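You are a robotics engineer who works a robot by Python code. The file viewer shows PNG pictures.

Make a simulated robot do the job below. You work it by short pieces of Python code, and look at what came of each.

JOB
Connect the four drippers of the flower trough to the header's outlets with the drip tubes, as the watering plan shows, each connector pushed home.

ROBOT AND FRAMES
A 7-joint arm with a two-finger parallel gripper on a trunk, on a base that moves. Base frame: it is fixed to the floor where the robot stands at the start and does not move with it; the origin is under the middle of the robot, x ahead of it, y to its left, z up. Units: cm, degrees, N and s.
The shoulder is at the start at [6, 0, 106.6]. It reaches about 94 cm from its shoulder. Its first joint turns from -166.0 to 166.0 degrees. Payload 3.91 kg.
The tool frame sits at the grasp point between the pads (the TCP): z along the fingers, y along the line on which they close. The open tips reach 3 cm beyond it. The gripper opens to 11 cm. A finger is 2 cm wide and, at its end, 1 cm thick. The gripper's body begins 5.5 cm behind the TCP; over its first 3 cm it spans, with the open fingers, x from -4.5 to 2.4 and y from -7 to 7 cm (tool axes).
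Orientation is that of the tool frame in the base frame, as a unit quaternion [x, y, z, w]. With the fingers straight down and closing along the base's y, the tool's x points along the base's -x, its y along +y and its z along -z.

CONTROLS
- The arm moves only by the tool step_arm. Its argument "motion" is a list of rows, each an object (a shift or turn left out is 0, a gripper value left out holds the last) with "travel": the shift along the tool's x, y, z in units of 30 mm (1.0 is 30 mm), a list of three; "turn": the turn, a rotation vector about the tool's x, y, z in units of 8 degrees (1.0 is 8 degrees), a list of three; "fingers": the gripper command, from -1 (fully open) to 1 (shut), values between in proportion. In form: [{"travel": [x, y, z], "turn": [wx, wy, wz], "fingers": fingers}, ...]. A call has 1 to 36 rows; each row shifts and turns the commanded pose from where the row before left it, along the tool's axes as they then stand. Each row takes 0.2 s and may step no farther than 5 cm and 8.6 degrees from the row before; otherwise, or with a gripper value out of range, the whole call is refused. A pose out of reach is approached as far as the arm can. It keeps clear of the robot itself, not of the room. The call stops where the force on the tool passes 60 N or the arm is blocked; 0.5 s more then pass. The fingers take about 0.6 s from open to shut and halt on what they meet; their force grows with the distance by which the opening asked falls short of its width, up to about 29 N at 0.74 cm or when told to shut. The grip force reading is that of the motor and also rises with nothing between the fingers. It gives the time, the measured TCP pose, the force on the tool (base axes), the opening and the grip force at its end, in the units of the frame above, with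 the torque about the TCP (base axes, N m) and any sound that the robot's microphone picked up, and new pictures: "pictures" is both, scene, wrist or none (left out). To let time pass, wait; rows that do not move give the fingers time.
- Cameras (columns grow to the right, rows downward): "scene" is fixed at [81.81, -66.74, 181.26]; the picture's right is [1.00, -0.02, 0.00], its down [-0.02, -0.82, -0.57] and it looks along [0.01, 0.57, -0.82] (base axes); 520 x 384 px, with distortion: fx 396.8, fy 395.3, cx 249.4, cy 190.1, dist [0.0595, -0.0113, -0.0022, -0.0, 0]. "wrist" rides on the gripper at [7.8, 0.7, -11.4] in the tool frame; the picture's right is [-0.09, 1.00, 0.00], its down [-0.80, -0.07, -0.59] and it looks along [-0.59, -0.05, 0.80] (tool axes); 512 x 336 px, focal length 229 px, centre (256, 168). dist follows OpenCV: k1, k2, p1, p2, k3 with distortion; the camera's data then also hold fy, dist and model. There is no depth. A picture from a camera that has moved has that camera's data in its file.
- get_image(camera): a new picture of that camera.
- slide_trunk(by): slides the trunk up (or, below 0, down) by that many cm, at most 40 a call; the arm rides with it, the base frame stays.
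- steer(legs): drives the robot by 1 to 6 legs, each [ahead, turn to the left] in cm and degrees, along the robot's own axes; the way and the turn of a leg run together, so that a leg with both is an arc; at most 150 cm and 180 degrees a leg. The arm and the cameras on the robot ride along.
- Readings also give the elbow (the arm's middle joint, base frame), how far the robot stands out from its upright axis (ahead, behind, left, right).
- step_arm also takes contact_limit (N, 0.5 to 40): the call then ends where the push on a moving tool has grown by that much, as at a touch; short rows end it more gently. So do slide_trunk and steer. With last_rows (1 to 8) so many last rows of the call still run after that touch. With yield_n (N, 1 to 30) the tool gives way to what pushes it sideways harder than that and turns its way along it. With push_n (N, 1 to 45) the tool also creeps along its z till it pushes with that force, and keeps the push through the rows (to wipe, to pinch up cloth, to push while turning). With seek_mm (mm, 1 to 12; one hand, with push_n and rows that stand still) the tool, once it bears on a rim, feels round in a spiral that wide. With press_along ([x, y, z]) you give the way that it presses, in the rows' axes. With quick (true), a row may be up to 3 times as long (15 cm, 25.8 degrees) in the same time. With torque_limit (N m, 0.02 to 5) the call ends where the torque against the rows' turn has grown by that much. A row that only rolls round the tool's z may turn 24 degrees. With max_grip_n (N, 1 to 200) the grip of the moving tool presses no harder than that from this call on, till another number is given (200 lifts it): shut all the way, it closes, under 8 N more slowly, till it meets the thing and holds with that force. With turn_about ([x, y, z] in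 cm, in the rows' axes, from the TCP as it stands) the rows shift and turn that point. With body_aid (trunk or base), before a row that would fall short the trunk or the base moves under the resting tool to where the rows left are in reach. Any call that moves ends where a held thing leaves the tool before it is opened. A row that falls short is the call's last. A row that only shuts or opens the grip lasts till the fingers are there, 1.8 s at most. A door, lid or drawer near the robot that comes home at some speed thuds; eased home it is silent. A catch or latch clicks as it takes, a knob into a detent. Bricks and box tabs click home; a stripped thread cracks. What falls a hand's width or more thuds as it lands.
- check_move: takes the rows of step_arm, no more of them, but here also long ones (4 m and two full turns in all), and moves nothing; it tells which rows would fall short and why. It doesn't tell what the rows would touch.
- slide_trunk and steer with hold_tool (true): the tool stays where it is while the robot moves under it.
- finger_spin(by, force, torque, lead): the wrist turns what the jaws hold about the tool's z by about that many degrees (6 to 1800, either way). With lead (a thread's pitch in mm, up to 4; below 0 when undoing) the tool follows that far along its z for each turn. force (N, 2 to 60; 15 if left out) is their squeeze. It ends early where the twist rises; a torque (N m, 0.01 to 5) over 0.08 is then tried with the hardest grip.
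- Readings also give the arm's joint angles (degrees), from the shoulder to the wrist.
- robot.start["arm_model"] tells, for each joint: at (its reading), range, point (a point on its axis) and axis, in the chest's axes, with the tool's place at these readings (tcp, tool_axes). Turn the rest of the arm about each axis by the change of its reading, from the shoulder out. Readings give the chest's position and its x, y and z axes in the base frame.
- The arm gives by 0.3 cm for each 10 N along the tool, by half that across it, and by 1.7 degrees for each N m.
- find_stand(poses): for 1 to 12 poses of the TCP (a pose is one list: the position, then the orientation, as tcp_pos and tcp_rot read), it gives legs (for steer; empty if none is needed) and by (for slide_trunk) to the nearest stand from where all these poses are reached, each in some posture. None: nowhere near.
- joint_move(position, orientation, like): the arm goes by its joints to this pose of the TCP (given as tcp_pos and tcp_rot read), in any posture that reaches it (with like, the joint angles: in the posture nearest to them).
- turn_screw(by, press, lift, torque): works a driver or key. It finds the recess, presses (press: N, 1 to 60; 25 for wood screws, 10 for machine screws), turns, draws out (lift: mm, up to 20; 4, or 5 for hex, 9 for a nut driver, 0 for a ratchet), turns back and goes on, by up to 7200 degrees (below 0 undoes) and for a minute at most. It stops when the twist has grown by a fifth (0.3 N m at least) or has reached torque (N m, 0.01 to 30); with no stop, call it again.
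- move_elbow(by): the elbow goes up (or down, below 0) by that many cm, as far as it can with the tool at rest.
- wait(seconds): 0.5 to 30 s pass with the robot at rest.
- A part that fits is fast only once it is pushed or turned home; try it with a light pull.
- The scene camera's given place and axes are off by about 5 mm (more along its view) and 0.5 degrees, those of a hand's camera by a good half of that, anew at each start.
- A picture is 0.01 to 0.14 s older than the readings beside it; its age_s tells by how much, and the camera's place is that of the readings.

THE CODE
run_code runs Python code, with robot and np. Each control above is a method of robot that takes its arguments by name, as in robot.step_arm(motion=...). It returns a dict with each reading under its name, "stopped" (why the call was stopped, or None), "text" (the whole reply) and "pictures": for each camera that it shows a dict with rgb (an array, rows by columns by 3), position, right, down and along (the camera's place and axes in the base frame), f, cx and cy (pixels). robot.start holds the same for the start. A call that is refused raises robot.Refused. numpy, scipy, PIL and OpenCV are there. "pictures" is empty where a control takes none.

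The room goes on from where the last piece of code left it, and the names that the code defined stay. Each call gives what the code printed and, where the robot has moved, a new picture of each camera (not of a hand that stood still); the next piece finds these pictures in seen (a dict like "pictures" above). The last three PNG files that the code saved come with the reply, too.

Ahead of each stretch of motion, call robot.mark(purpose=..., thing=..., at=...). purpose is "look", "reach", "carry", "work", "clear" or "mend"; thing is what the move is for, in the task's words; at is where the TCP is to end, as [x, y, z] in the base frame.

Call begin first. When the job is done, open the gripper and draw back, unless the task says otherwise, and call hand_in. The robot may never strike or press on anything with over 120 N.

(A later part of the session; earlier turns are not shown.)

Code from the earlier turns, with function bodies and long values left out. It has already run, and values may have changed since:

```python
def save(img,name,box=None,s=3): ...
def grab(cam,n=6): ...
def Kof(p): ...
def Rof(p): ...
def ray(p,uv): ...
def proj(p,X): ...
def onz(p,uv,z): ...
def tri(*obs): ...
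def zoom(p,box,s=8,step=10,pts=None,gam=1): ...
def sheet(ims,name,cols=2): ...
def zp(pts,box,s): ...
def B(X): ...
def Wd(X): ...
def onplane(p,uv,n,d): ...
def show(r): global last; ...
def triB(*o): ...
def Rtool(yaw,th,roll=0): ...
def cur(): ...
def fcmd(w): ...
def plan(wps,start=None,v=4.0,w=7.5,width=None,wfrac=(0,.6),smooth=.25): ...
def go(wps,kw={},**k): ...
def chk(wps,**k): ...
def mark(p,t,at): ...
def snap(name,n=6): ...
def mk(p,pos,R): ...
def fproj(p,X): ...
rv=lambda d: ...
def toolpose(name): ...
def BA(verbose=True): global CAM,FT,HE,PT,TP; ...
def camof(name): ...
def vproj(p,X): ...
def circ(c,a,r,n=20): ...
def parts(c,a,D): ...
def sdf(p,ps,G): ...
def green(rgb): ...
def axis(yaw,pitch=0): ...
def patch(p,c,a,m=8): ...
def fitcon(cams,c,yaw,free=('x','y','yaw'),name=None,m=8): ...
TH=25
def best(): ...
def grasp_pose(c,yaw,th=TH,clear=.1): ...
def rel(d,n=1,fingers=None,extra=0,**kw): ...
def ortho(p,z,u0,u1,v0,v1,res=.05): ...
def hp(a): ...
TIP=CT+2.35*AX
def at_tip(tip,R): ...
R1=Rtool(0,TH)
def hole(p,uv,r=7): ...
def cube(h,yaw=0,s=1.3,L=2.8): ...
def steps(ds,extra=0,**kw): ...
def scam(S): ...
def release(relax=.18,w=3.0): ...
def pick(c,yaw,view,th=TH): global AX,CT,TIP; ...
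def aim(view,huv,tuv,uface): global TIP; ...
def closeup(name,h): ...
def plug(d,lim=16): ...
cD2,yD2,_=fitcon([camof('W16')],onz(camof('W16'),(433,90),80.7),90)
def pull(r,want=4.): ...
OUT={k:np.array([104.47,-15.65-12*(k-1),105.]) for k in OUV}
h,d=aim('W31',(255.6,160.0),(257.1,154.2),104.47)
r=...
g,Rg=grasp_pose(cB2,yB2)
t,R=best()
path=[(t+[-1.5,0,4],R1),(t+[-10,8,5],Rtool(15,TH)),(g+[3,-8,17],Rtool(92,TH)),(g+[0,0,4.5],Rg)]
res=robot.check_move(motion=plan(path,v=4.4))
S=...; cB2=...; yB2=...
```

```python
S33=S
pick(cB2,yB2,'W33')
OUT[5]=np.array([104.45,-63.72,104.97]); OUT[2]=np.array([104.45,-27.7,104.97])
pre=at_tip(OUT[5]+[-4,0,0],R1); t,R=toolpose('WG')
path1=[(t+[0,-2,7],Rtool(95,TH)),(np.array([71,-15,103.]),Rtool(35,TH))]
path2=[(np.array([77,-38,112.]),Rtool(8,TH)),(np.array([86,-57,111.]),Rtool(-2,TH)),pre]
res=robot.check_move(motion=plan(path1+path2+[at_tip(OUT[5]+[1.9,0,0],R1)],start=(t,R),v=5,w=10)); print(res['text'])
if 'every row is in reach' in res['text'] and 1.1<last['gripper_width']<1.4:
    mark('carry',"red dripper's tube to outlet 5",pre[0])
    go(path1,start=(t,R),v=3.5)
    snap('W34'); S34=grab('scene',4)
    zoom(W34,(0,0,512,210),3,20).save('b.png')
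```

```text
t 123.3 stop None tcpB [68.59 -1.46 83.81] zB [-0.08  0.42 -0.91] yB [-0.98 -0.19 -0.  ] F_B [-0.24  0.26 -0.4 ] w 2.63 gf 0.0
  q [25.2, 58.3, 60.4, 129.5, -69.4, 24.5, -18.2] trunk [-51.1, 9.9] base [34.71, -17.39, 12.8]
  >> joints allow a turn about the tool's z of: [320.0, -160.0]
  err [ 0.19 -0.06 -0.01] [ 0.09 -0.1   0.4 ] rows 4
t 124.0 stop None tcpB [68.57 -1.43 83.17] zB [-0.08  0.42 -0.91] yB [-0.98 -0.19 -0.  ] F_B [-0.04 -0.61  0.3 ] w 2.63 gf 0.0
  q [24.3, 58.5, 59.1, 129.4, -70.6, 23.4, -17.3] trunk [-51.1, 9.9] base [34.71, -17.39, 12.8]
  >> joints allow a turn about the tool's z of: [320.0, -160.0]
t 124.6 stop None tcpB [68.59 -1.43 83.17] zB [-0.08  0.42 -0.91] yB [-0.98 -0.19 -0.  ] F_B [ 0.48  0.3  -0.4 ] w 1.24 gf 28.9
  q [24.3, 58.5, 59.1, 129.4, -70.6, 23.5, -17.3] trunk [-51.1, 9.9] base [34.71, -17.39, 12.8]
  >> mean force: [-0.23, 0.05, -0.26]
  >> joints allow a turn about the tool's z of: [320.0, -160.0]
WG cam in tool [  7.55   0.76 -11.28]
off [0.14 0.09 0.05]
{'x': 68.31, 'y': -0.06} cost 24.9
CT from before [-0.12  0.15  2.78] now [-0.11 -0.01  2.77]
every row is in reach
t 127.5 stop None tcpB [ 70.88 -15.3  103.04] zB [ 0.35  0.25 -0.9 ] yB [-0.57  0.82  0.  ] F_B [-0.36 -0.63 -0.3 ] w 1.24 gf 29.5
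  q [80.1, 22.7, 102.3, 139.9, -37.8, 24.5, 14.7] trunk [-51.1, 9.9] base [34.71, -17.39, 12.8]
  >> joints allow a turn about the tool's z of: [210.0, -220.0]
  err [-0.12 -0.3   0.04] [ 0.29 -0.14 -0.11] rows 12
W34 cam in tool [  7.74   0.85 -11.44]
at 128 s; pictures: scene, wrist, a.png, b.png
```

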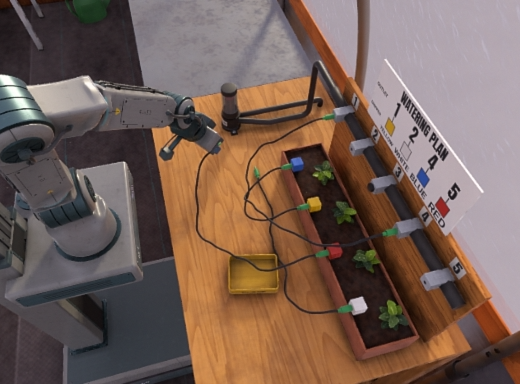

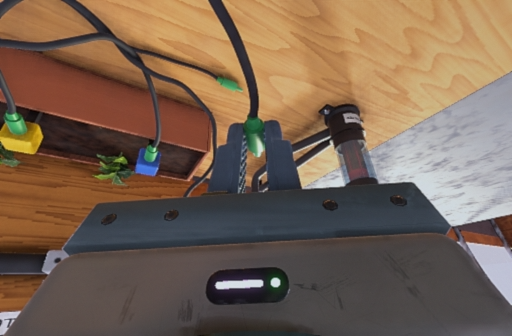

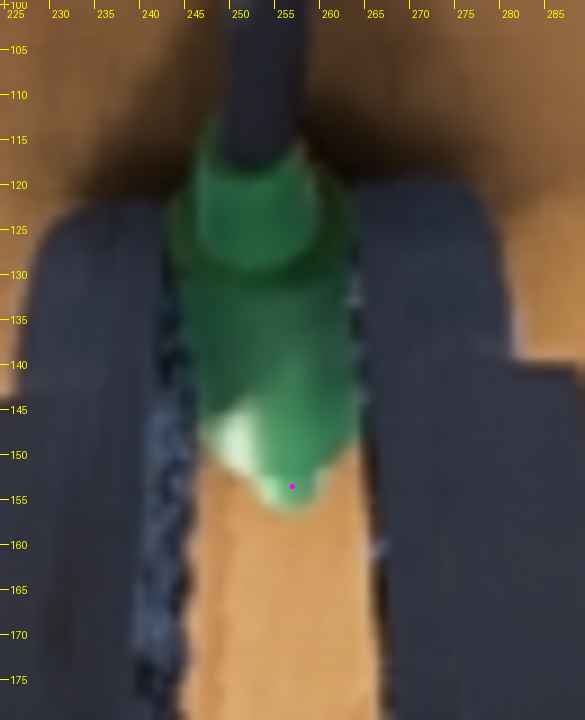

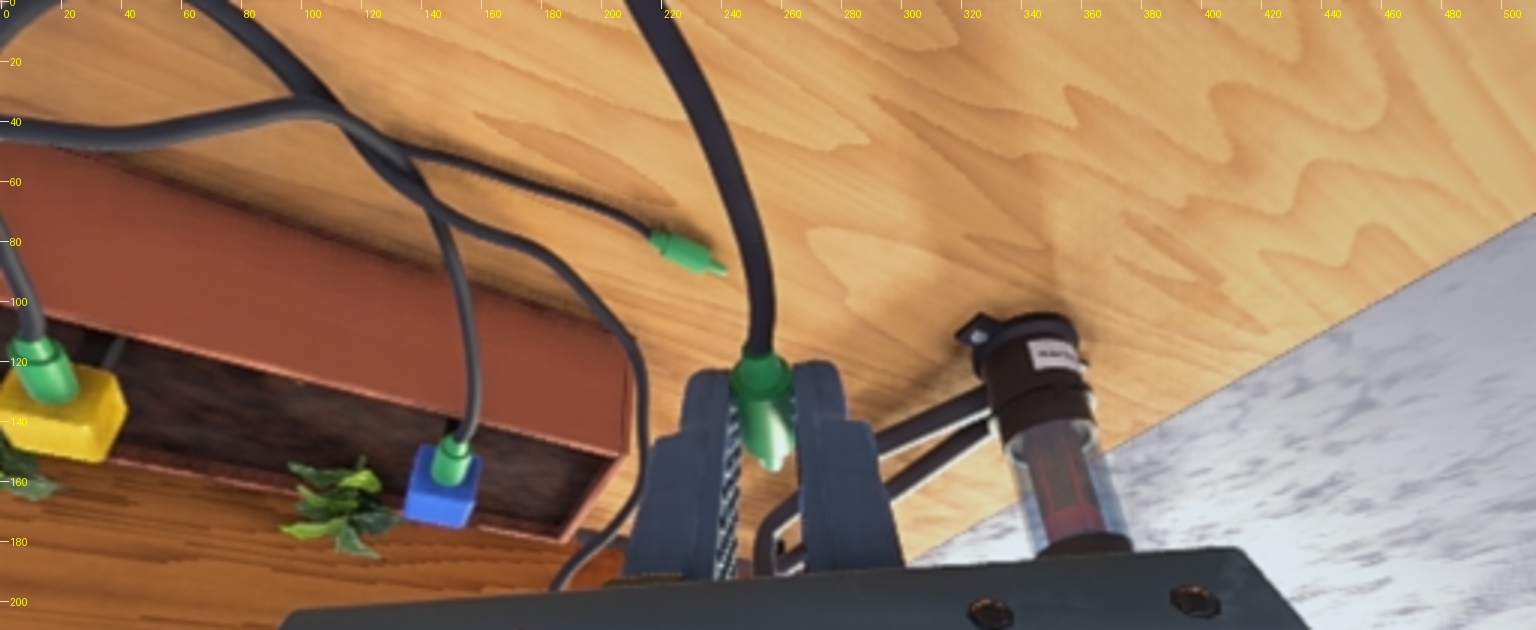

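```python
def dense(P,n=30):
    P=np.array(P,float); return np.concatenate([np.linspace(a,b,n,endpoint=False) for a,b in zip(P[:-1],P[1:])])
def curve3(pa,A,pb,Bc):
    Bd=dense(Bc); out=[]
    for a in A:
        rs=[tri((pa,tuple(a)),(pb,tuple(b))) for b in Bd]; e=np.array([x[1][0] for x in rs])
        idx=[i for i in range(1,len(e)-1) if e[i]<=e[i-1] and e[i]<=e[i+1] and e[i]<.15]
        print(np.round(a),[np.round(rs[i][0],1).tolist() for i in idx])
As=zp([(762,143),(730,150),(680,172),(600,217),(520,263),(465,275),(400,355),(382,430),(395,490),(375,570),(375,610),(410,645),(480,652)],(170,90),5)
Aw=zp([(555,585),(575,560),(630,510),(642,450),(640,380),(630,340),(590,295),(540,255),(480,230),(430,200),(370,155),(300,80),(210,0)],(0,0),3)
curve3(camof('W34'),Aw,CAM['S'],As)
Cs=zp([(555,387),(510,397),(445,450),(400,500),(375,540),(410,570),(440,605),(500,650),(550,690)],(170,90),5)
Cw=zp([(465,435),(475,380),(465,300),(440,215),(410,160),(350,125),(300,105),(200,128),(100,138),(10,128)],(0,0),3)
curve3(camof('W34'),Cw,CAM['S'],Cs)
cD2,yD2,_=fitcon([camof('W34')],cD2,yD2,m=4)
go(path2,start=toolpose('W34'),v=3.5)
snap('W35'); t,R=toolpose('W35')
zoom(W35,(225,105,290,195),9,pts=vproj(camof('W35'),[OUT[5],t+R@TIP])).save('b.png')
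S=grab('scene',4); zoom(S,(170,120,460,360),5,10).save('c.png')
```

```text
[184. 194.] [[89.4, -14.7, 98.6]]
[191. 186.] [[89.1, -14.1, 97.4]]
[210. 170.] [[88.9, -11.8, 94.5]]
[214. 150.] [[84.8, -12.8, 93.8]]
[213. 126.] [[82.4, -13.9, 92.0]]
[210. 113.] [[81.5, -14.7, 91.1]]
[196.  98.] [[80.4, -16.7, 90.5]]
[180.  84.] [[79.6, -18.8, 90.3]]
[160.  76.] [[79.4, -20.9, 90.4]]
[143.  66.] [[79.2, -22.5, 90.1]]
[123.  51.] [[78.3, -24.3, 90.1]]
[100.  26.] [[77.2, -26.3, 89.5]]
[70. -0.] [[76.5, -28.5, 88.8], [79.4, -29.8, 84.9]]
[154. 144.] [[89.1, -19.4, 92.4]]
[158. 126.] [[85.7, -19.7, 91.8]]
[154. 100.] [[82.6, -20.8, 90.7]]
[146.  71.] [[80.2, -22.2, 89.5]]
[136.  53.] [[78.7, -23.3, 89.1]]
[116.  41.] [[77.7, -24.9, 90.0]]
[100.  34.] [[78.8, -26.5, 88.7]]
[66. 42.] [[77.7, -27.8, 92.3]]
[33. 46.] [[77.9, -29.5, 93.6]]
[ 3. 42.] [[78.7, -31.3, 93.5]]
{'x': 84.8, 'y': -10.96, 'yaw': 86.62} cost 3.1
t 132.3 stop None tcpB [ 96.77 -63.62 107.32] zB [ 0.42 -0.   -0.91] yB [-0.  1. -0.] F_B [-0.37  0.19 -0.2 ] w 1.24 gf 29.2
  q [61.5, 60.5, 67.4, 56.6, -48.3, 65.3, -13.0] trunk [-51.1, 9.9] base [34.71, -17.39, 12.8]
  >> joints allow a turn about the tool's z of: [210.0, -160.0]
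  err [-0.06  0.1  -0.12] [-0.15  0.36  0.06] rows 19
W35 cam in tool [  7.83   0.82 -11.33]
at 133 s; pictures: scene, wrist, b.png, c.png
```

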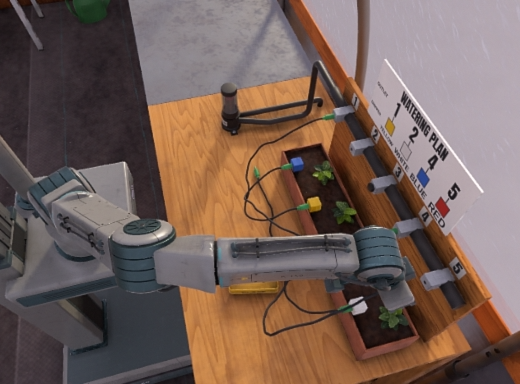

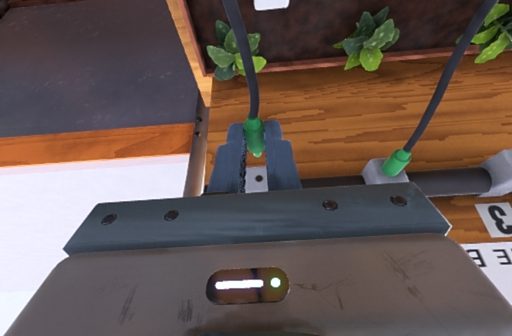

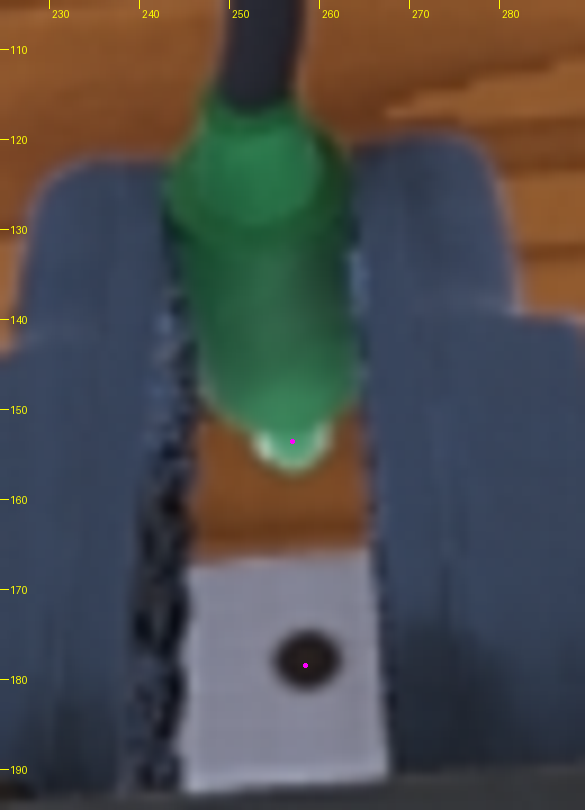

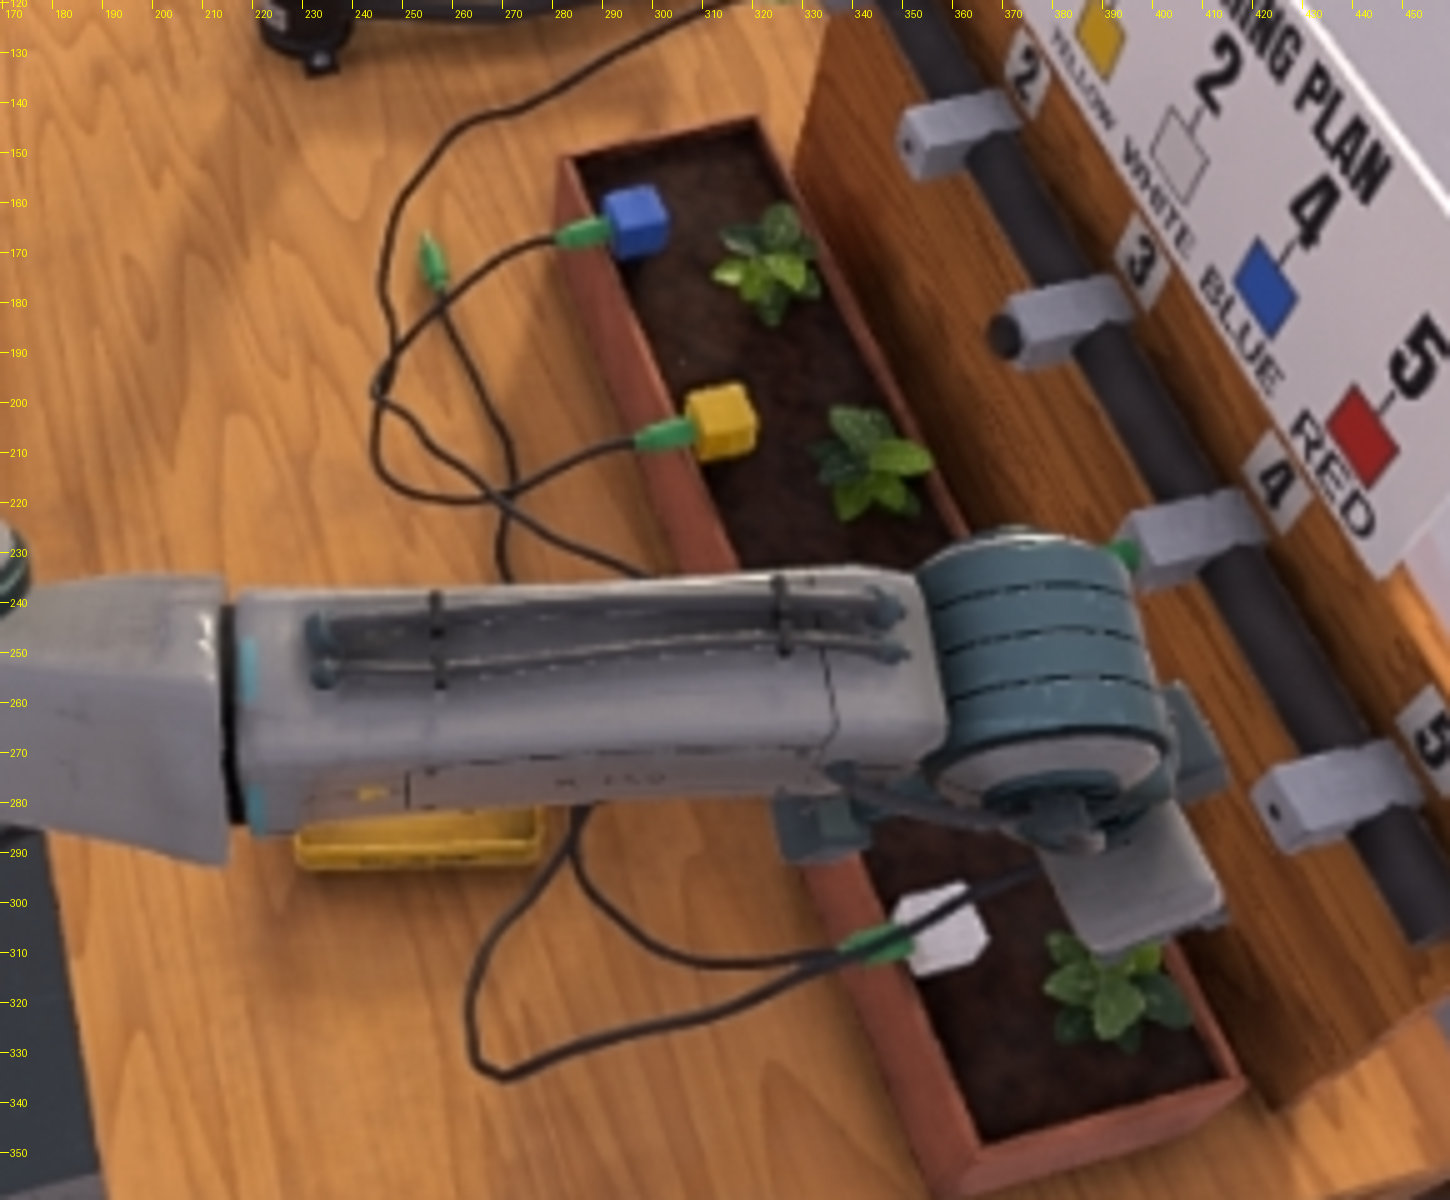

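```python
h,d=aim('W35',(258.6,177.8),(257,153.2),104.45)
mark('work',"red dripper's tube into outlet 5",at_tip(h+[1.3,0,0],R1)[0])
r=rel(d-[.9,0,0],n=3)
closeup('W36',h)
```

```text
hole [104.45 -63.7  104.9 ] tip [100.38 -63.56 104.77] d [ 4.07 -0.14  0.13]
t 133.6 stop None tcpB [ 99.89 -63.74 107.66] zB [ 0.42 -0.   -0.91] yB [-0.  1. -0.] F_B [0.36 0.22 0.3 ] w 1.24 gf 29.3
  q [53.8, 63.8, 65.6, 43.8, -48.4, 69.6, -16.4] trunk [-51.1, 9.9] base [34.71, -17.39, 12.8]
  >> joints allow a turn about the tool's z of: [200.0, -160.0]
W36 cam in tool [  7.79   0.64 -11.23]
tip [103.55 -63.77 105.08]
at 134 s; pictures: scene, wrist, a.png
```

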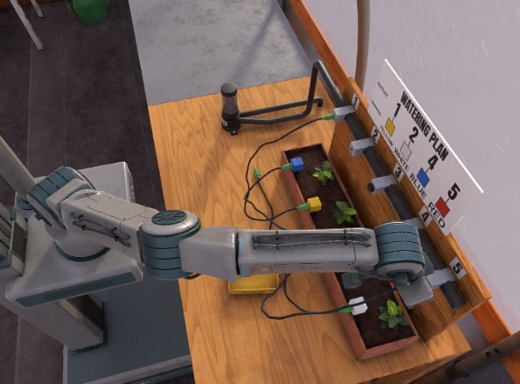

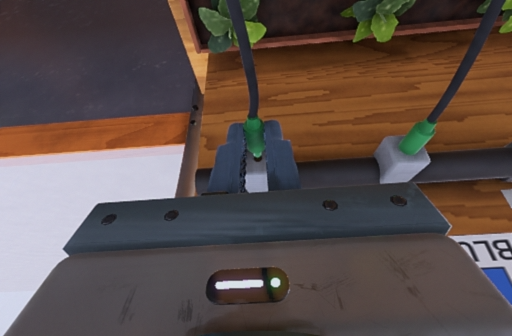

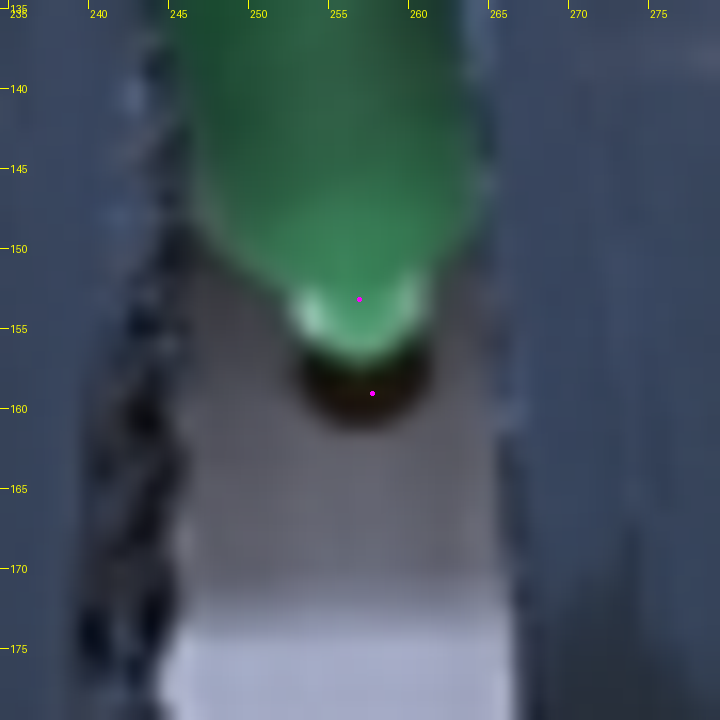

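```python
def pull(r,want=4.,k=22):
    f=B(r['wrist_force'])[0]
    r=steps([[-(want-f)/k/2,0,0]]*2,extra=2)
    f=B(r['mean force'])[0] if 'mean force' in r else B(r['wrist_force'])[0]
    if f<2: r=steps([[-(want-f)/20,0,0]],extra=2)
    return r
h,d=aim('W36',(257.2,157.9),(257,153.2),104.45)
r=plug(d)
if 'snap' in r['text'] and not r['stopped'] and B(r['wrist_force'])[0]<-6: r=pull(r)
snap('W37'); zoom(W37,(225,105,290,185),8,5).save('a.png')
S=grab('scene',4); zoom(S,(170,120,460,360),5,10).save('c.png')
```

```text
hole [104.45 -63.81 104.96] tip [103.55 -63.77 105.08] d [ 0.9  -0.04 -0.12]
t 138.2 stop None tcpB [101.97 -63.78 107.43] zB [ 0.41  0.   -0.91] yB [-0.01  1.   -0.  ] F_B [-11.16   3.2   -2.2 ] w 1.24 gf 28.8
  q [45.6, 67.9, 64.2, 28.4, -48.7, 75.8, -21.4] trunk [-51.1, 9.9] base [34.7, -17.4, 12.8]
  >> joints allow a turn about the tool's z of: [200.0, -150.0]
  >> heard: snap
  tip [105.65 -63.76 104.93]
t 139.0 stop None tcpB [101.93 -63.76 107.4 ] zB [ 0.42 -0.   -0.91] yB [-0.  1. -0.] F_B [-1.3   1.86  0.  ] w 1.24 gf 29.3
  q [47.6, 66.8, 64.3, 32.7, -48.4, 73.4, -19.9] trunk [-51.1, 9.9] base [34.73, -17.39, 12.9]
  >> mean force: [-1.67, 0.55, 0.25]
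  >> joints allow a turn about the tool's z of: [200.0, -150.0]
  tip [105.59 -63.73 105.01]
t 139.7 stop None tcpB [101.99 -63.65 107.48] zB [ 0.43 -0.   -0.9 ] yB [-0.  1. -0.] F_B [ 7.19 -0.91  0.3 ] w 1.24 gf 28.7
  q [48.9, 66.2, 64.5, 35.1, -48.3, 71.9, -19.1] trunk [-51.1, 9.9] base [34.73, -17.39, 12.9]
  >> mean force: [7.17, 1.68, 0.79]
  >> joints allow a turn about the tool's z of: [200.0, -150.0]
  tip [105.57 -63.67 105.  ]
W37 cam in tool [  7.89   0.68 -11.44]
at 140 s; pictures: scene, wrist, a.png, c.png
```

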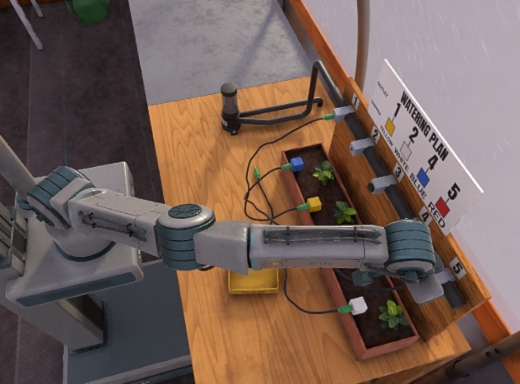

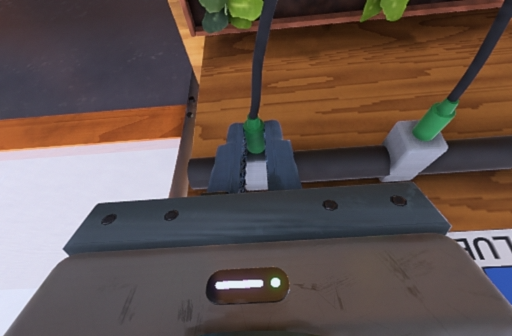

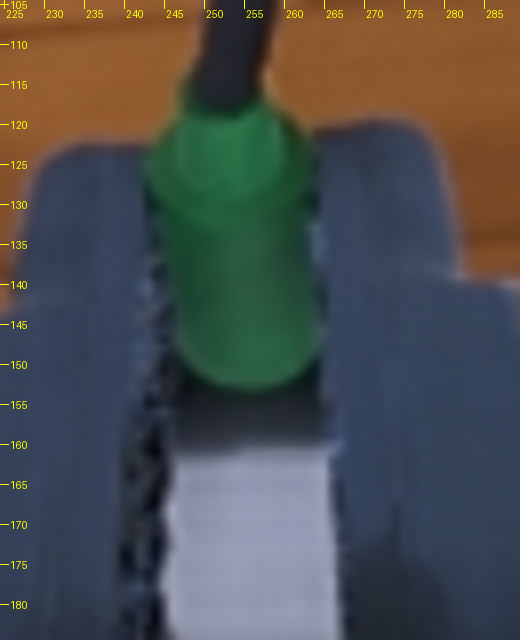

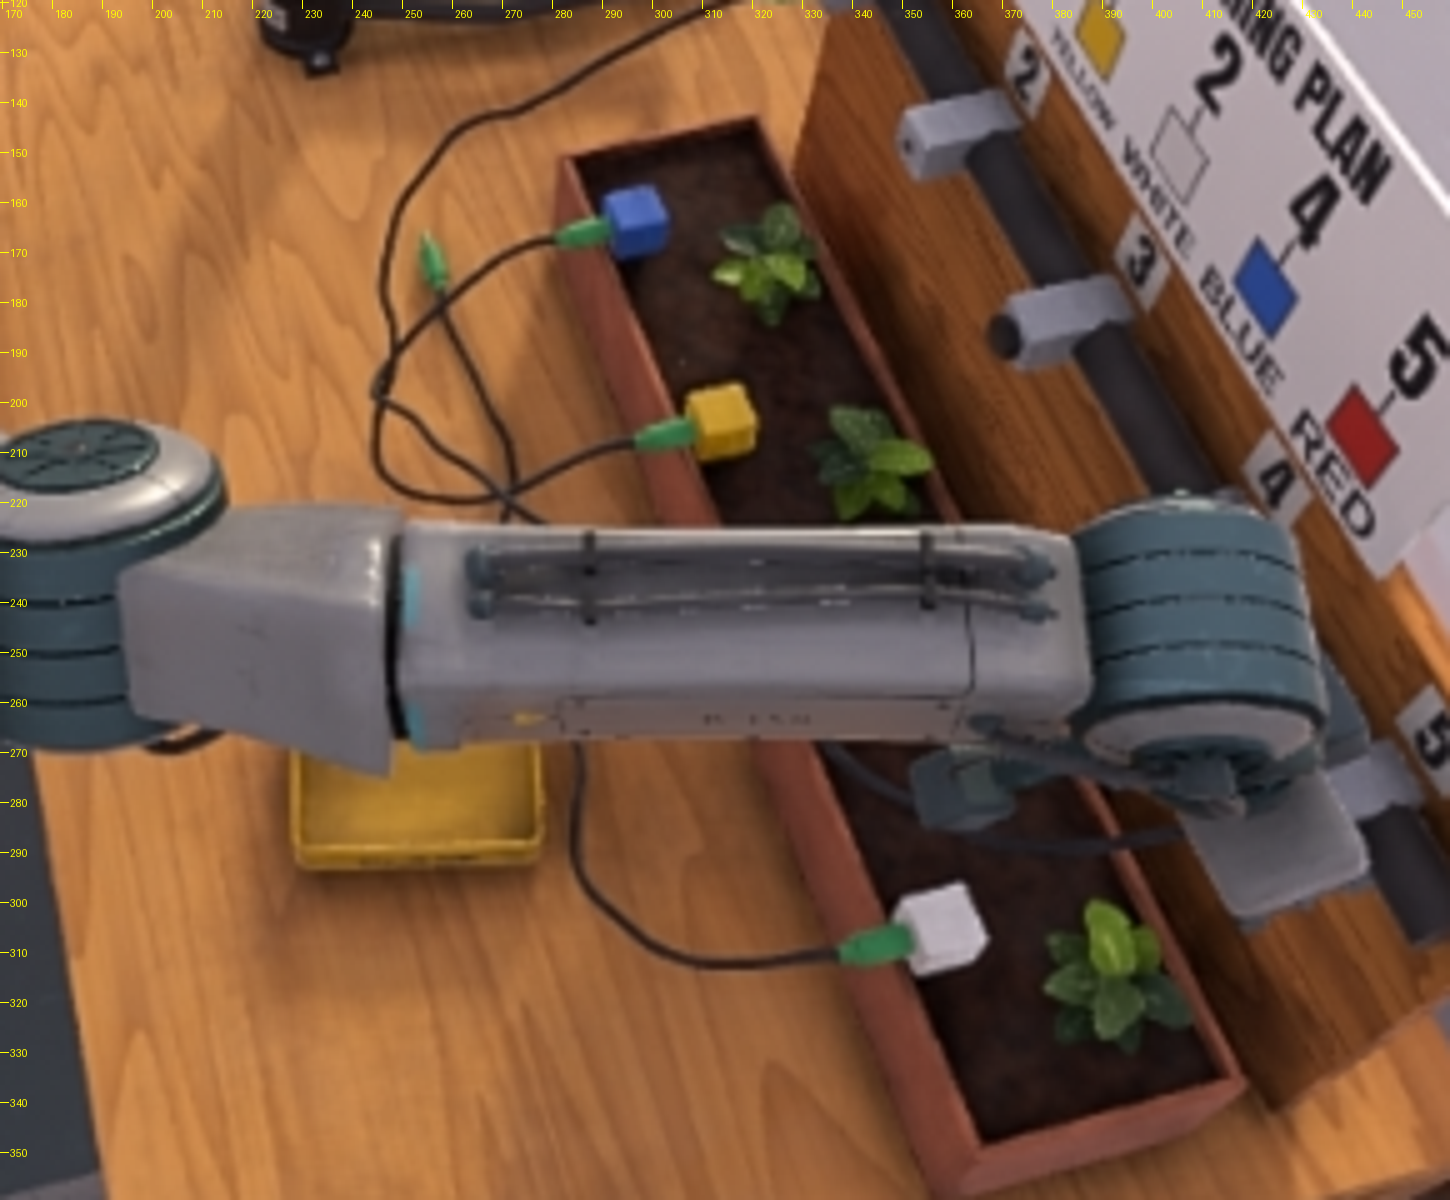

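```python
t,R=best()
path=[(t+[-2,.5,3.6],R1),(t+[-8,7,6],Rtool(6,TH)),(np.array([86,-40,114.]),Rtool(25,20))]
res=robot.check_move(motion=plan(path)); print(res['text'])
if 'every row is in reach' in res['text']:
    mark('clear','drip tube connector in outlet 5',path[0][0])
    release(.25,2.6)
    mark('reach',"loose connector of the white dripper's tube",[84.7,-11.2,83.1])
    go(path,start=best())
    snap('W38')
    go([(np.array([83,-20,111.]),Rtool(62,10)),(np.array([84,-7,104.]),Rtool(86.5,3))],start=toolpose('W38'))
    snap('W39')
    S39=grab('scene',4); zoom(S39,(170,120,460,360),5,10).save('c.png')
    zoom(W38,(0,0,512,336),3,20).save('b.png')
```

```text
every row is in reach
t 140.3 stop None tcpB [101.89 -63.96 107.37] zB [ 0.42 -0.   -0.91] yB [-0.  1. -0.] F_B [ 0.68  0.25 -0.7 ] w 2.61 gf 0.0
  q [48.2, 66.6, 64.3, 33.6, -48.2, 72.9, -19.6] trunk [-51.1, 9.9] base [34.7, -17.4, 12.8]
  >> joints allow a turn about the tool's z of: [200.0, -150.0]
t 142.8 stop None tcpB [ 85.86 -40.05 114.21] zB [ 0.31  0.14 -0.94] yB [-0.42  0.91 -0.  ] F_B [-0.1   0.44  0.4 ] w 2.61 gf 0.1
  q [77.0, 42.5, 87.8, 96.5, -39.4, 63.8, -10.8] trunk [-51.1, 9.9] base [34.71, -17.39, 12.8]
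  >> joints allow a turn about the tool's z of: [220.0, -180.0]
  err [-0.14 -0.05  0.21] [-0.24 -0.03 -0.17] rows 10
W38 cam in tool [  7.97   0.74 -11.4 ]
t 145.4 stop None tcpB [ 84.25  -6.69 103.84] zB [ 0.    0.05 -1.  ] yB [-1.    0.06  0.  ] F_B [ 0.22 -0.77 -1.1 ] w 2.61 gf 0.0
  q [27.2, 51.2, 78.2, 95.7, -49.9, 74.6, -27.7] trunk [-51.1, 9.9] base [34.71, -17.39, 12.8]
  >> joints allow a turn about the tool's z of: [230.0, -160.0]
  err [ 0.25  0.31 -0.16] [ 0.1   0.05 -0.14] rows 11
W39 cam in tool [  7.74   0.68 -11.29]
at 145 s; pictures: scene, wrist, c.png, b.png
```

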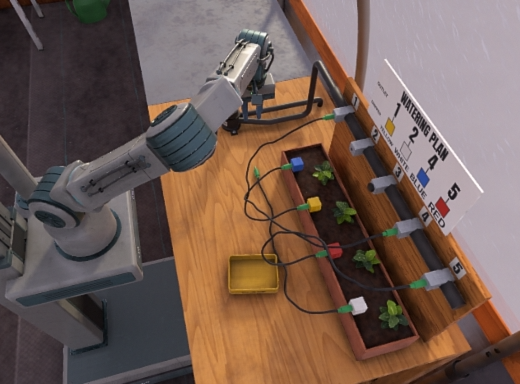

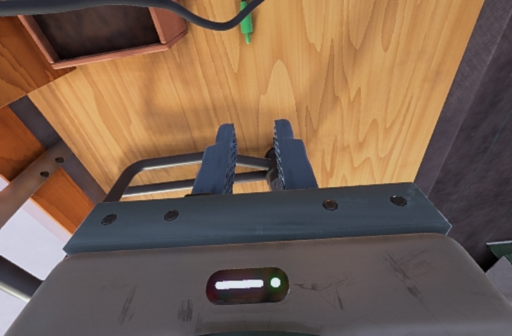

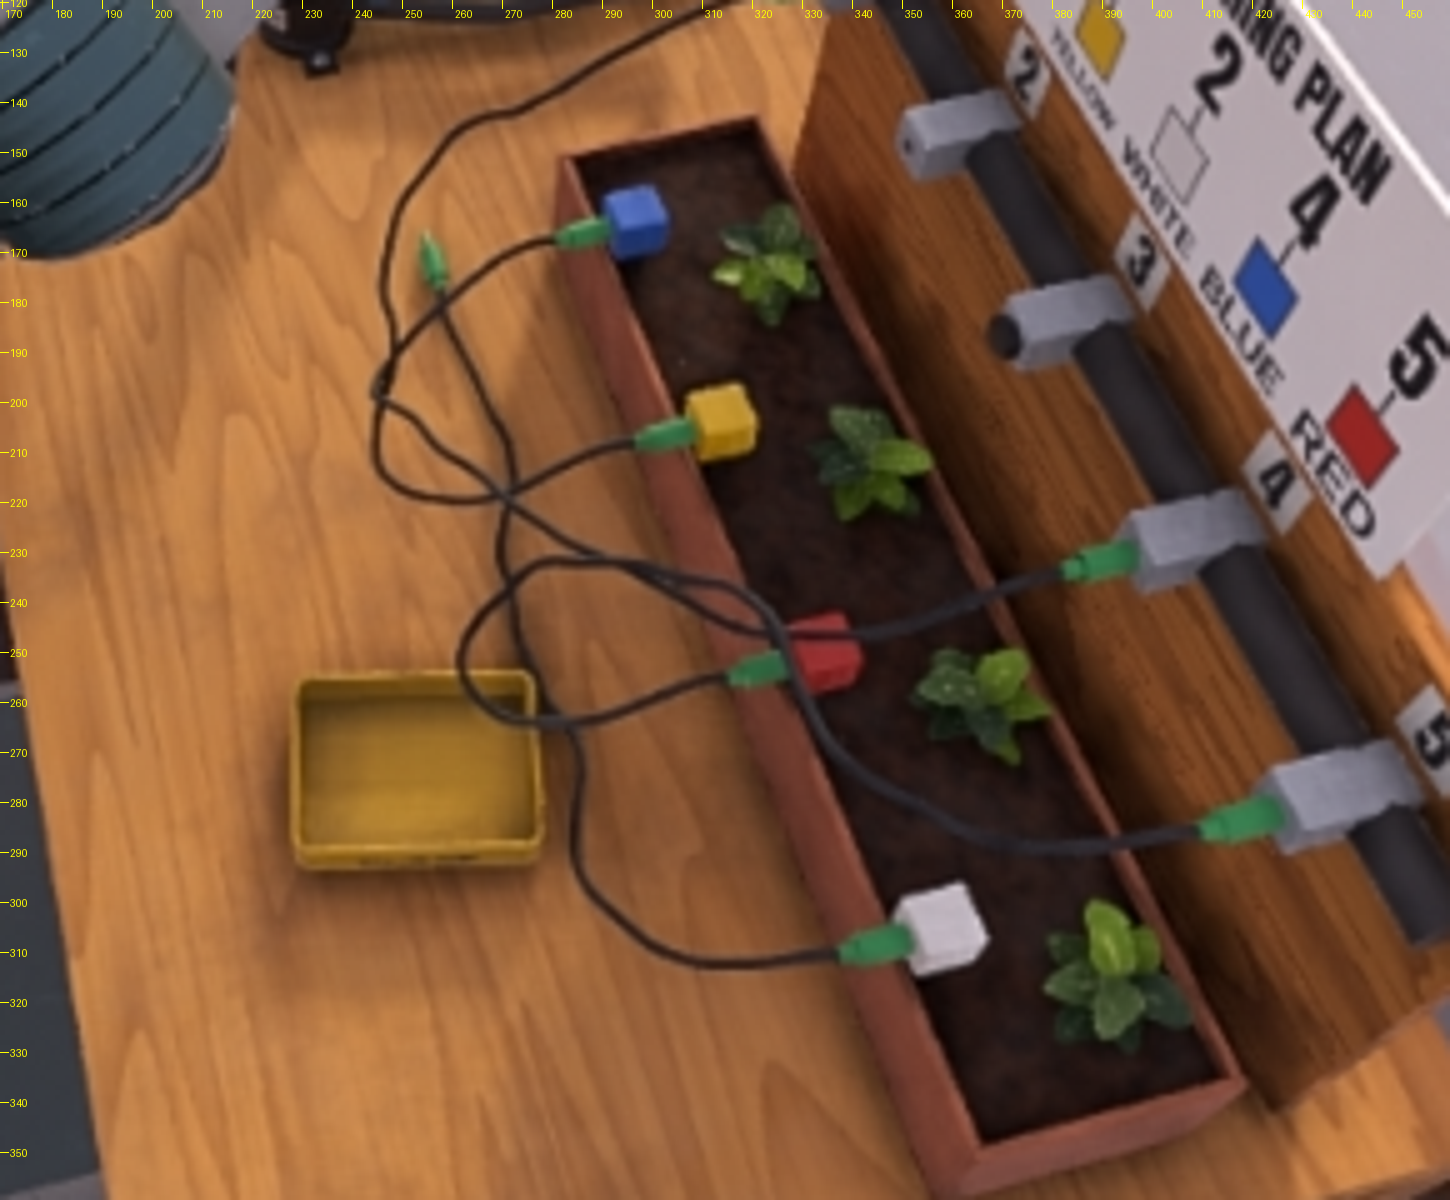

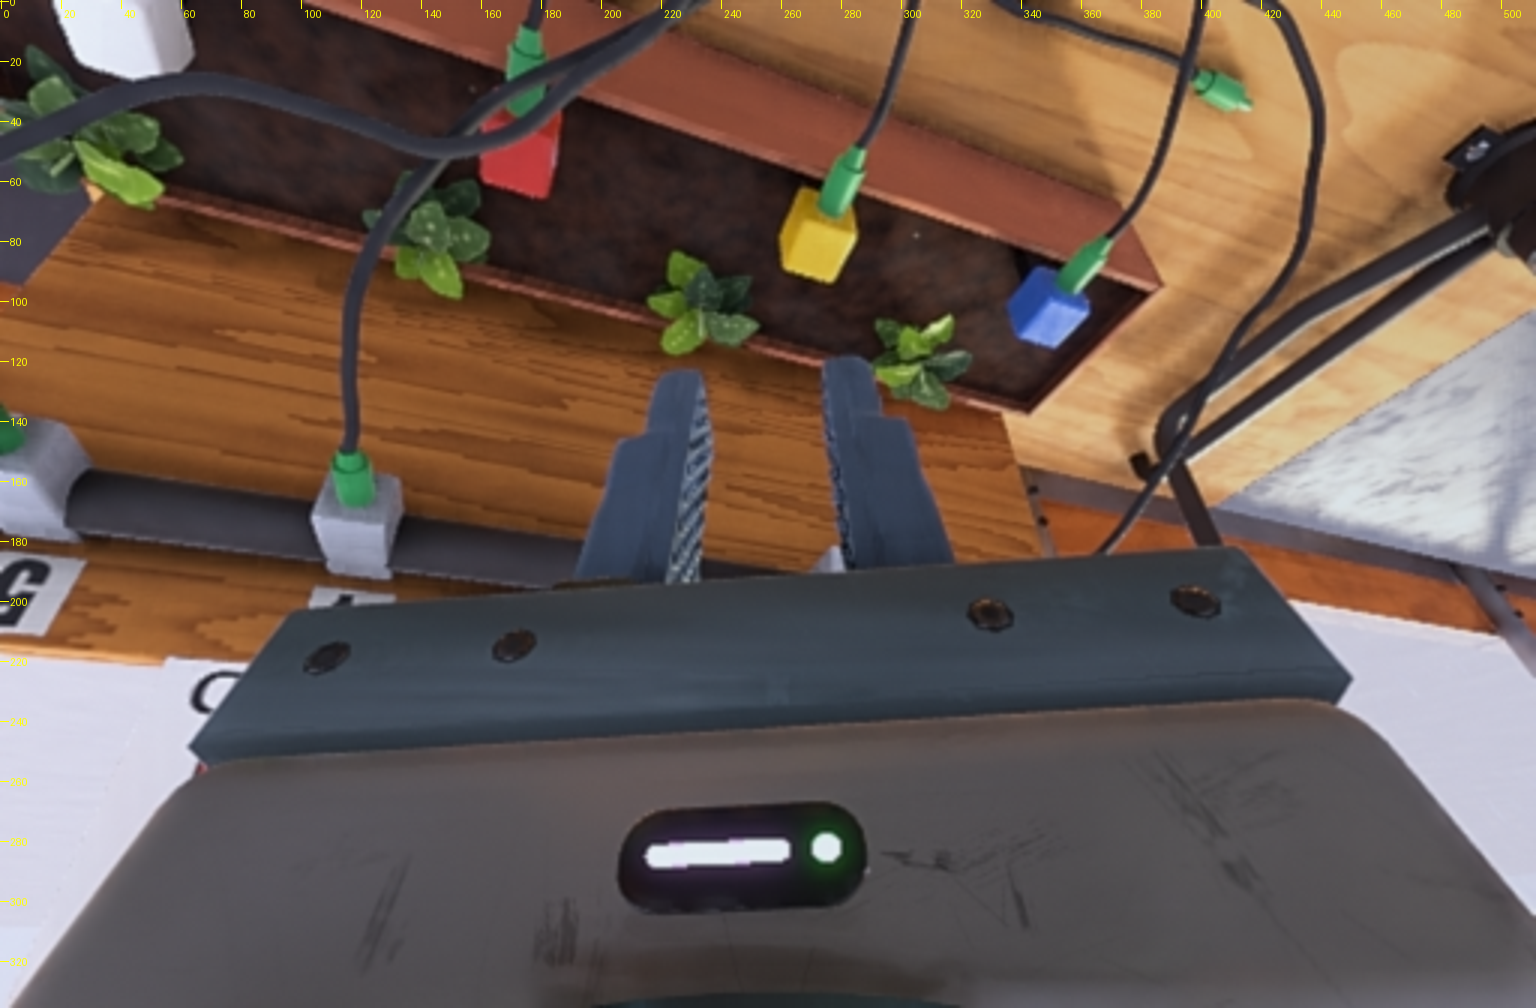

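```python
print('sign corner',tri((CAM['S'],(445,235)),(camof('W38'),(54.7,218.3))))
Aw=[(100,1),(150,3),(185,12),(205,24),(222,27),(238,21),(252,6)]
curve3(camof('W39'),Aw,CAM['S'],As)
Aw=zp([(1105,550),(1160,480),(1200,400),(1240,325),(1290,275),(1312,200),(1318,110),(1300,45)],(0,0),3)
curve3(camof('W38'),Aw,CAM['S'],As)
c1,y1,_=fitcon([camof('W38')],cD2,yD2,m=4)
print('tip in W39',onz(camof('W39'),(248.5,43.5),80.7))
zoom(W39,(150,0,300,70),8,10).save('a.png')
TH2=3; R2=Rtool(0,TH2)
g,Rg=grasp_pose(cD2,yD2,TH2)
chk([(g+[0,4,10],Rg),(g+[0,3,3],Rg),(g,Rg),(g+[-5,0,1.5],Rg),(np.array([70,-14,86.]),Rtool(85,TH2)),(np.array([65,-26,98.]),Rtool(70,TH2)),(np.array([76,-30,109.]),Rtool(35,TH2)),(np.array([96,-27.7,107.4]),R2),(np.array([103.9,-27.7,107.4]),R2)])
print(B(last['elbow']))
```

```text
sign corner (array([109.74, -57.67, 111.  ]), array([0.05, 0.05]))
[100   1] [[91.1, -15.0, 99.8]]
[150   3] [[89.2, -14.5, 98.1]]
[185  12] [[87.7, -13.7, 96.8]]
[205  24] [[86.8, -12.8, 95.7]]
[222  27] [[85.8, -12.3, 94.5]]
[238  21] [[84.7, -12.3, 92.7], [88.2, -6.7, 42.5]]
[252   6] [[83.4, -13.0, 92.1], [84.0, -10.0, 50.5]]
[368. 183.] [[98.9, -15.8, 104.6], [72.1, -48.2, 124.9]]
[386. 160.] [[93.8, -16.7, 103.7], [71.5, -50.1, 126.4]]
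[400. 133.] [[91.3, -15.3, 100.4], [70.9, -52.5, 128.8]]
[413. 108.] [[88.6, -14.4, 97.7], [70.8, -54.8, 131.3]]
[430.  91.] [[86.2, -13.4, 96.4], [71.2, -56.7, 133.0]]
[437.  66.] [[83.6, -14.6, 95.0], [71.6, -58.6, 135.8]]
[439.  36.] [[81.4, -14.9, 91.6]]
[433.  14.] [[79.8, -18.4, 91.9]]
{'x': 84.69, 'y': -11.22, 'yaw': 88.14} cost 3.7
tip in W39 [84.65 -8.23 80.7 ]
13 every row is in reach
[ 64.04 -36.17 130.  ]
at 145 s; pictures: scene, wrist, a.png
```

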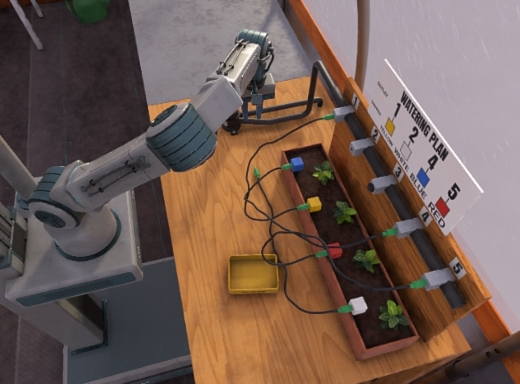

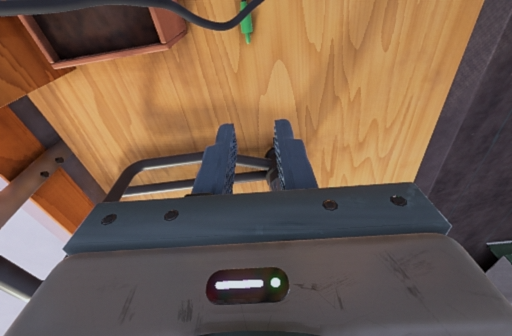

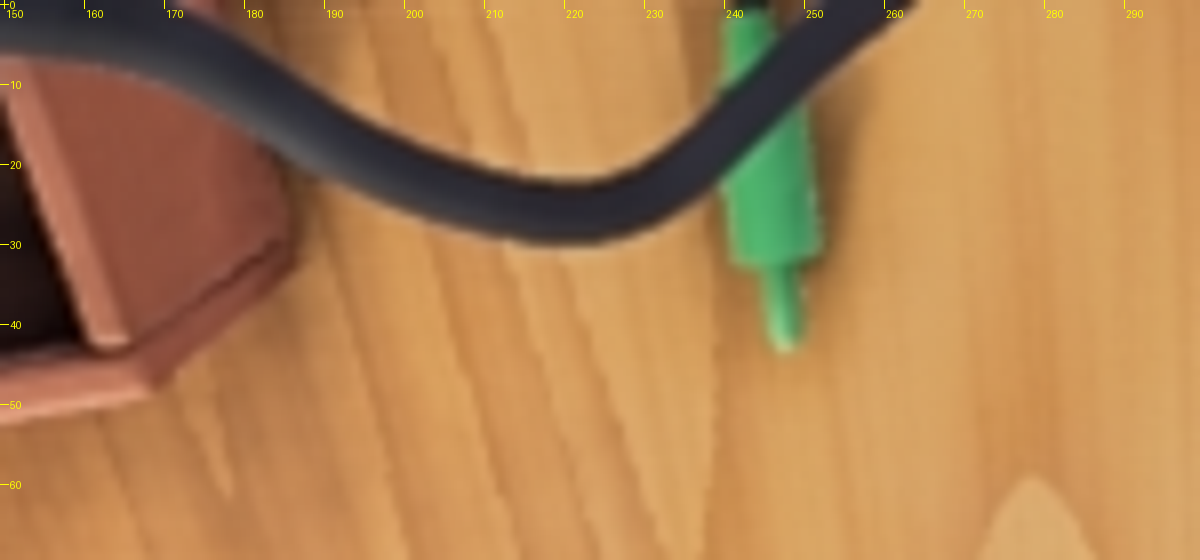

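```python
TH2=4; R2=Rtool(0,TH2)
cD2=np.array([84.62,-10.85,80.7]); yD2=86.6
g,Rg=grasp_pose(cD2,yD2,TH2)
mark('reach',"loose connector of the white dripper's tube",g)
go([(g+axis(yD2)*3.5+[0,0,3.2],Rg)],start=toolpose('W39'),v=3)
snap('W40')
c1,y1,_=fitcon([camof('W40')],cD2,yD2,name='a.png',m=12)
S=grab('scene',4); zoom(S,(190,70,350,230),6,10).save('c.png')
```

```text
t 147.3 stop None tcpB [84.8  -7.71 86.41] zB [ 0.    0.07 -1.  ] yB [-1.    0.06 -0.  ] F_B [ 0.35 -0.7   0.3 ] w 2.61 gf 0.0
  q [23.8, 63.5, 64.5, 102.5, -64.7, 57.9, -21.8] trunk [-51.1, 9.9] base [34.71, -17.39, 12.8]
  >> joints allow a turn about the tool's z of: [290.0, -150.0]
  err [-0.01 -0.07  0.05] [ 0.06 -0.04  0.08] rows 8
W40 cam in tool [  7.73   0.67 -11.46]
{'x': 84.63, 'y': -10.88, 'yaw': 87.71} cost 26.8
at 147 s; pictures: scene, wrist, a.png, c.png
```

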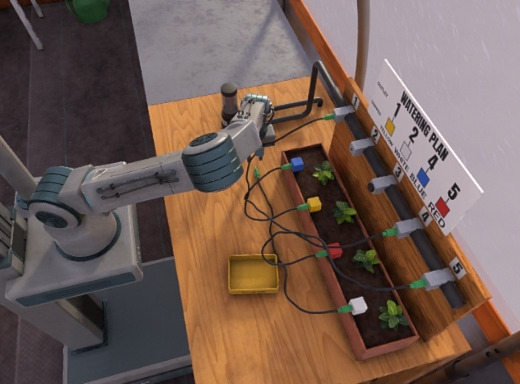

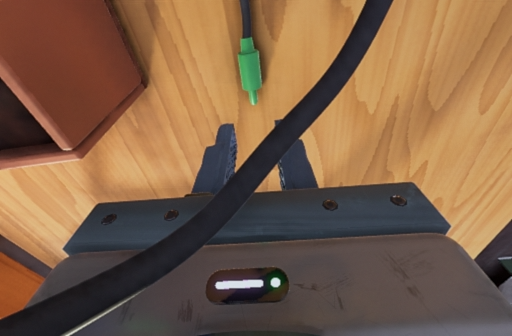

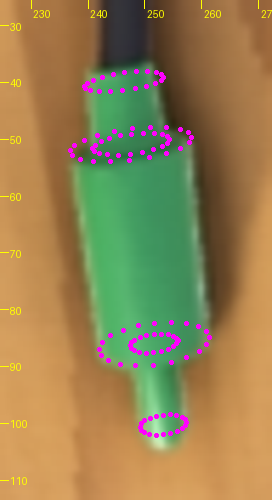

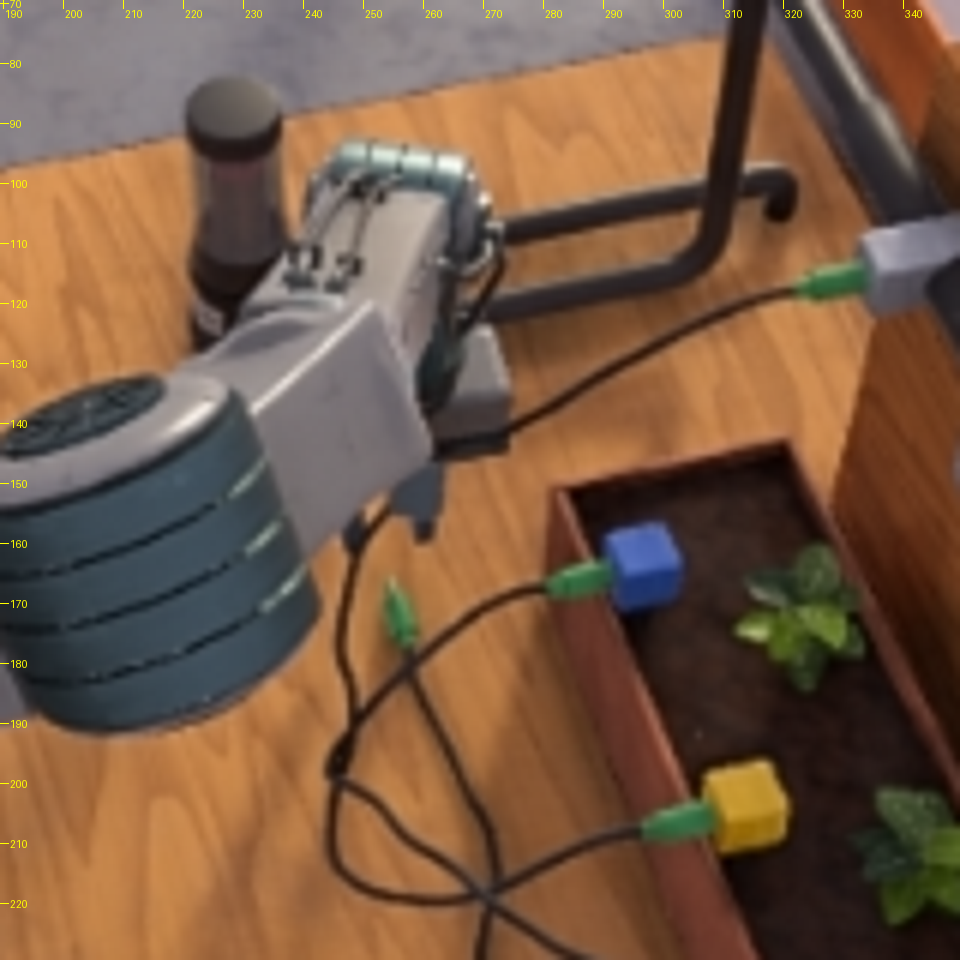

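```python
cD2=c1; yD2=87.3
g,Rg=grasp_pose(cD2-axis(yD2)*.06,yD2,TH2,clear=.04)
go([(g+axis(yD2)*.8+[0,0,2.2],Rg),(g+[0,0,.7],Rg)],start=toolpose('W40'),v=1.5)
t,R=best(); d=g-t; print(d); d=np.array([d[0]*.5,d[1]*.5,(d[2]-.7)/2])
r=rel(d,n=2,contact_limit=4)
r=robot.step_arm(motion=[{'fingers':1}]); show(r)
snap('WG'); t,R=toolpose('WG'); print('off',t-g)
AX=np.array([-np.cos(np.radians(TH2)),0,np.sin(np.radians(TH2))])
CT=R.T@(cD2-t); print(CT); CT[1]=0; TIP=CT+2.35*AX
zoom(WG,(215,100,300,195),9,5,pts=vproj(camof('WG'),[t+R@TIP])).save('a.png')
S=grab('scene',4); zoom(S,(190,90,350,250),6,10).save('c.png')
```

```text
t 148.6 stop None tcpB [ 84.65 -11.3   83.77] zB [ 0.    0.07 -1.  ] yB [-1.    0.05  0.  ] F_B [-0.19 -0.37 -0.2 ] w 2.61 gf 0.0
  q [27.6, 65.1, 62.6, 104.8, -67.6, 55.5, -23.8] trunk [-51.1, 9.9] base [34.71, -17.39, 12.8]
  >> joints allow a turn about the tool's z of: [290.0, -150.0]
  err [ 0.04 -0.07 -0.03] [ 0.08  0.1  -0.05] rows 5
[-0.03 -0.02 -0.72]
t 149.4 stop None tcpB [ 84.7  -11.24  83.13] zB [ 0.    0.07 -1.  ] yB [-1.    0.05  0.  ] F_B [ 0.02  0.92 -0.5 ] w 2.61 gf 0.1
  q [27.3, 65.6, 61.8, 104.9, -68.2, 54.8, -23.4] trunk [-51.1, 9.9] base [34.71, -17.39, 12.8]
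  >> joints allow a turn about the tool's z of: [290.0, -150.0]
t 150.2 stop None tcpB [ 84.7  -11.23  83.13] zB [ 0.    0.07 -1.  ] yB [-1.    0.05  0.  ] F_B [0.6  0.78 0.  ] w 1.24 gf 28.8
  q [27.3, 65.6, 61.8, 104.8, -68.2, 54.9, -23.4] trunk [-51.1, 9.9] base [34.71, -17.39, 12.8]
  >> mean force: [0.24, -0.16, -0.29]
  >> joints allow a turn about the tool's z of: [290.0, -150.0]
WG cam in tool [  7.76   0.83 -11.27]
off [ 0.03  0.03 -0.04]
[-0.15  0.03  2.38]
at 150 s; pictures: scene, wrist, a.png, c.png
```

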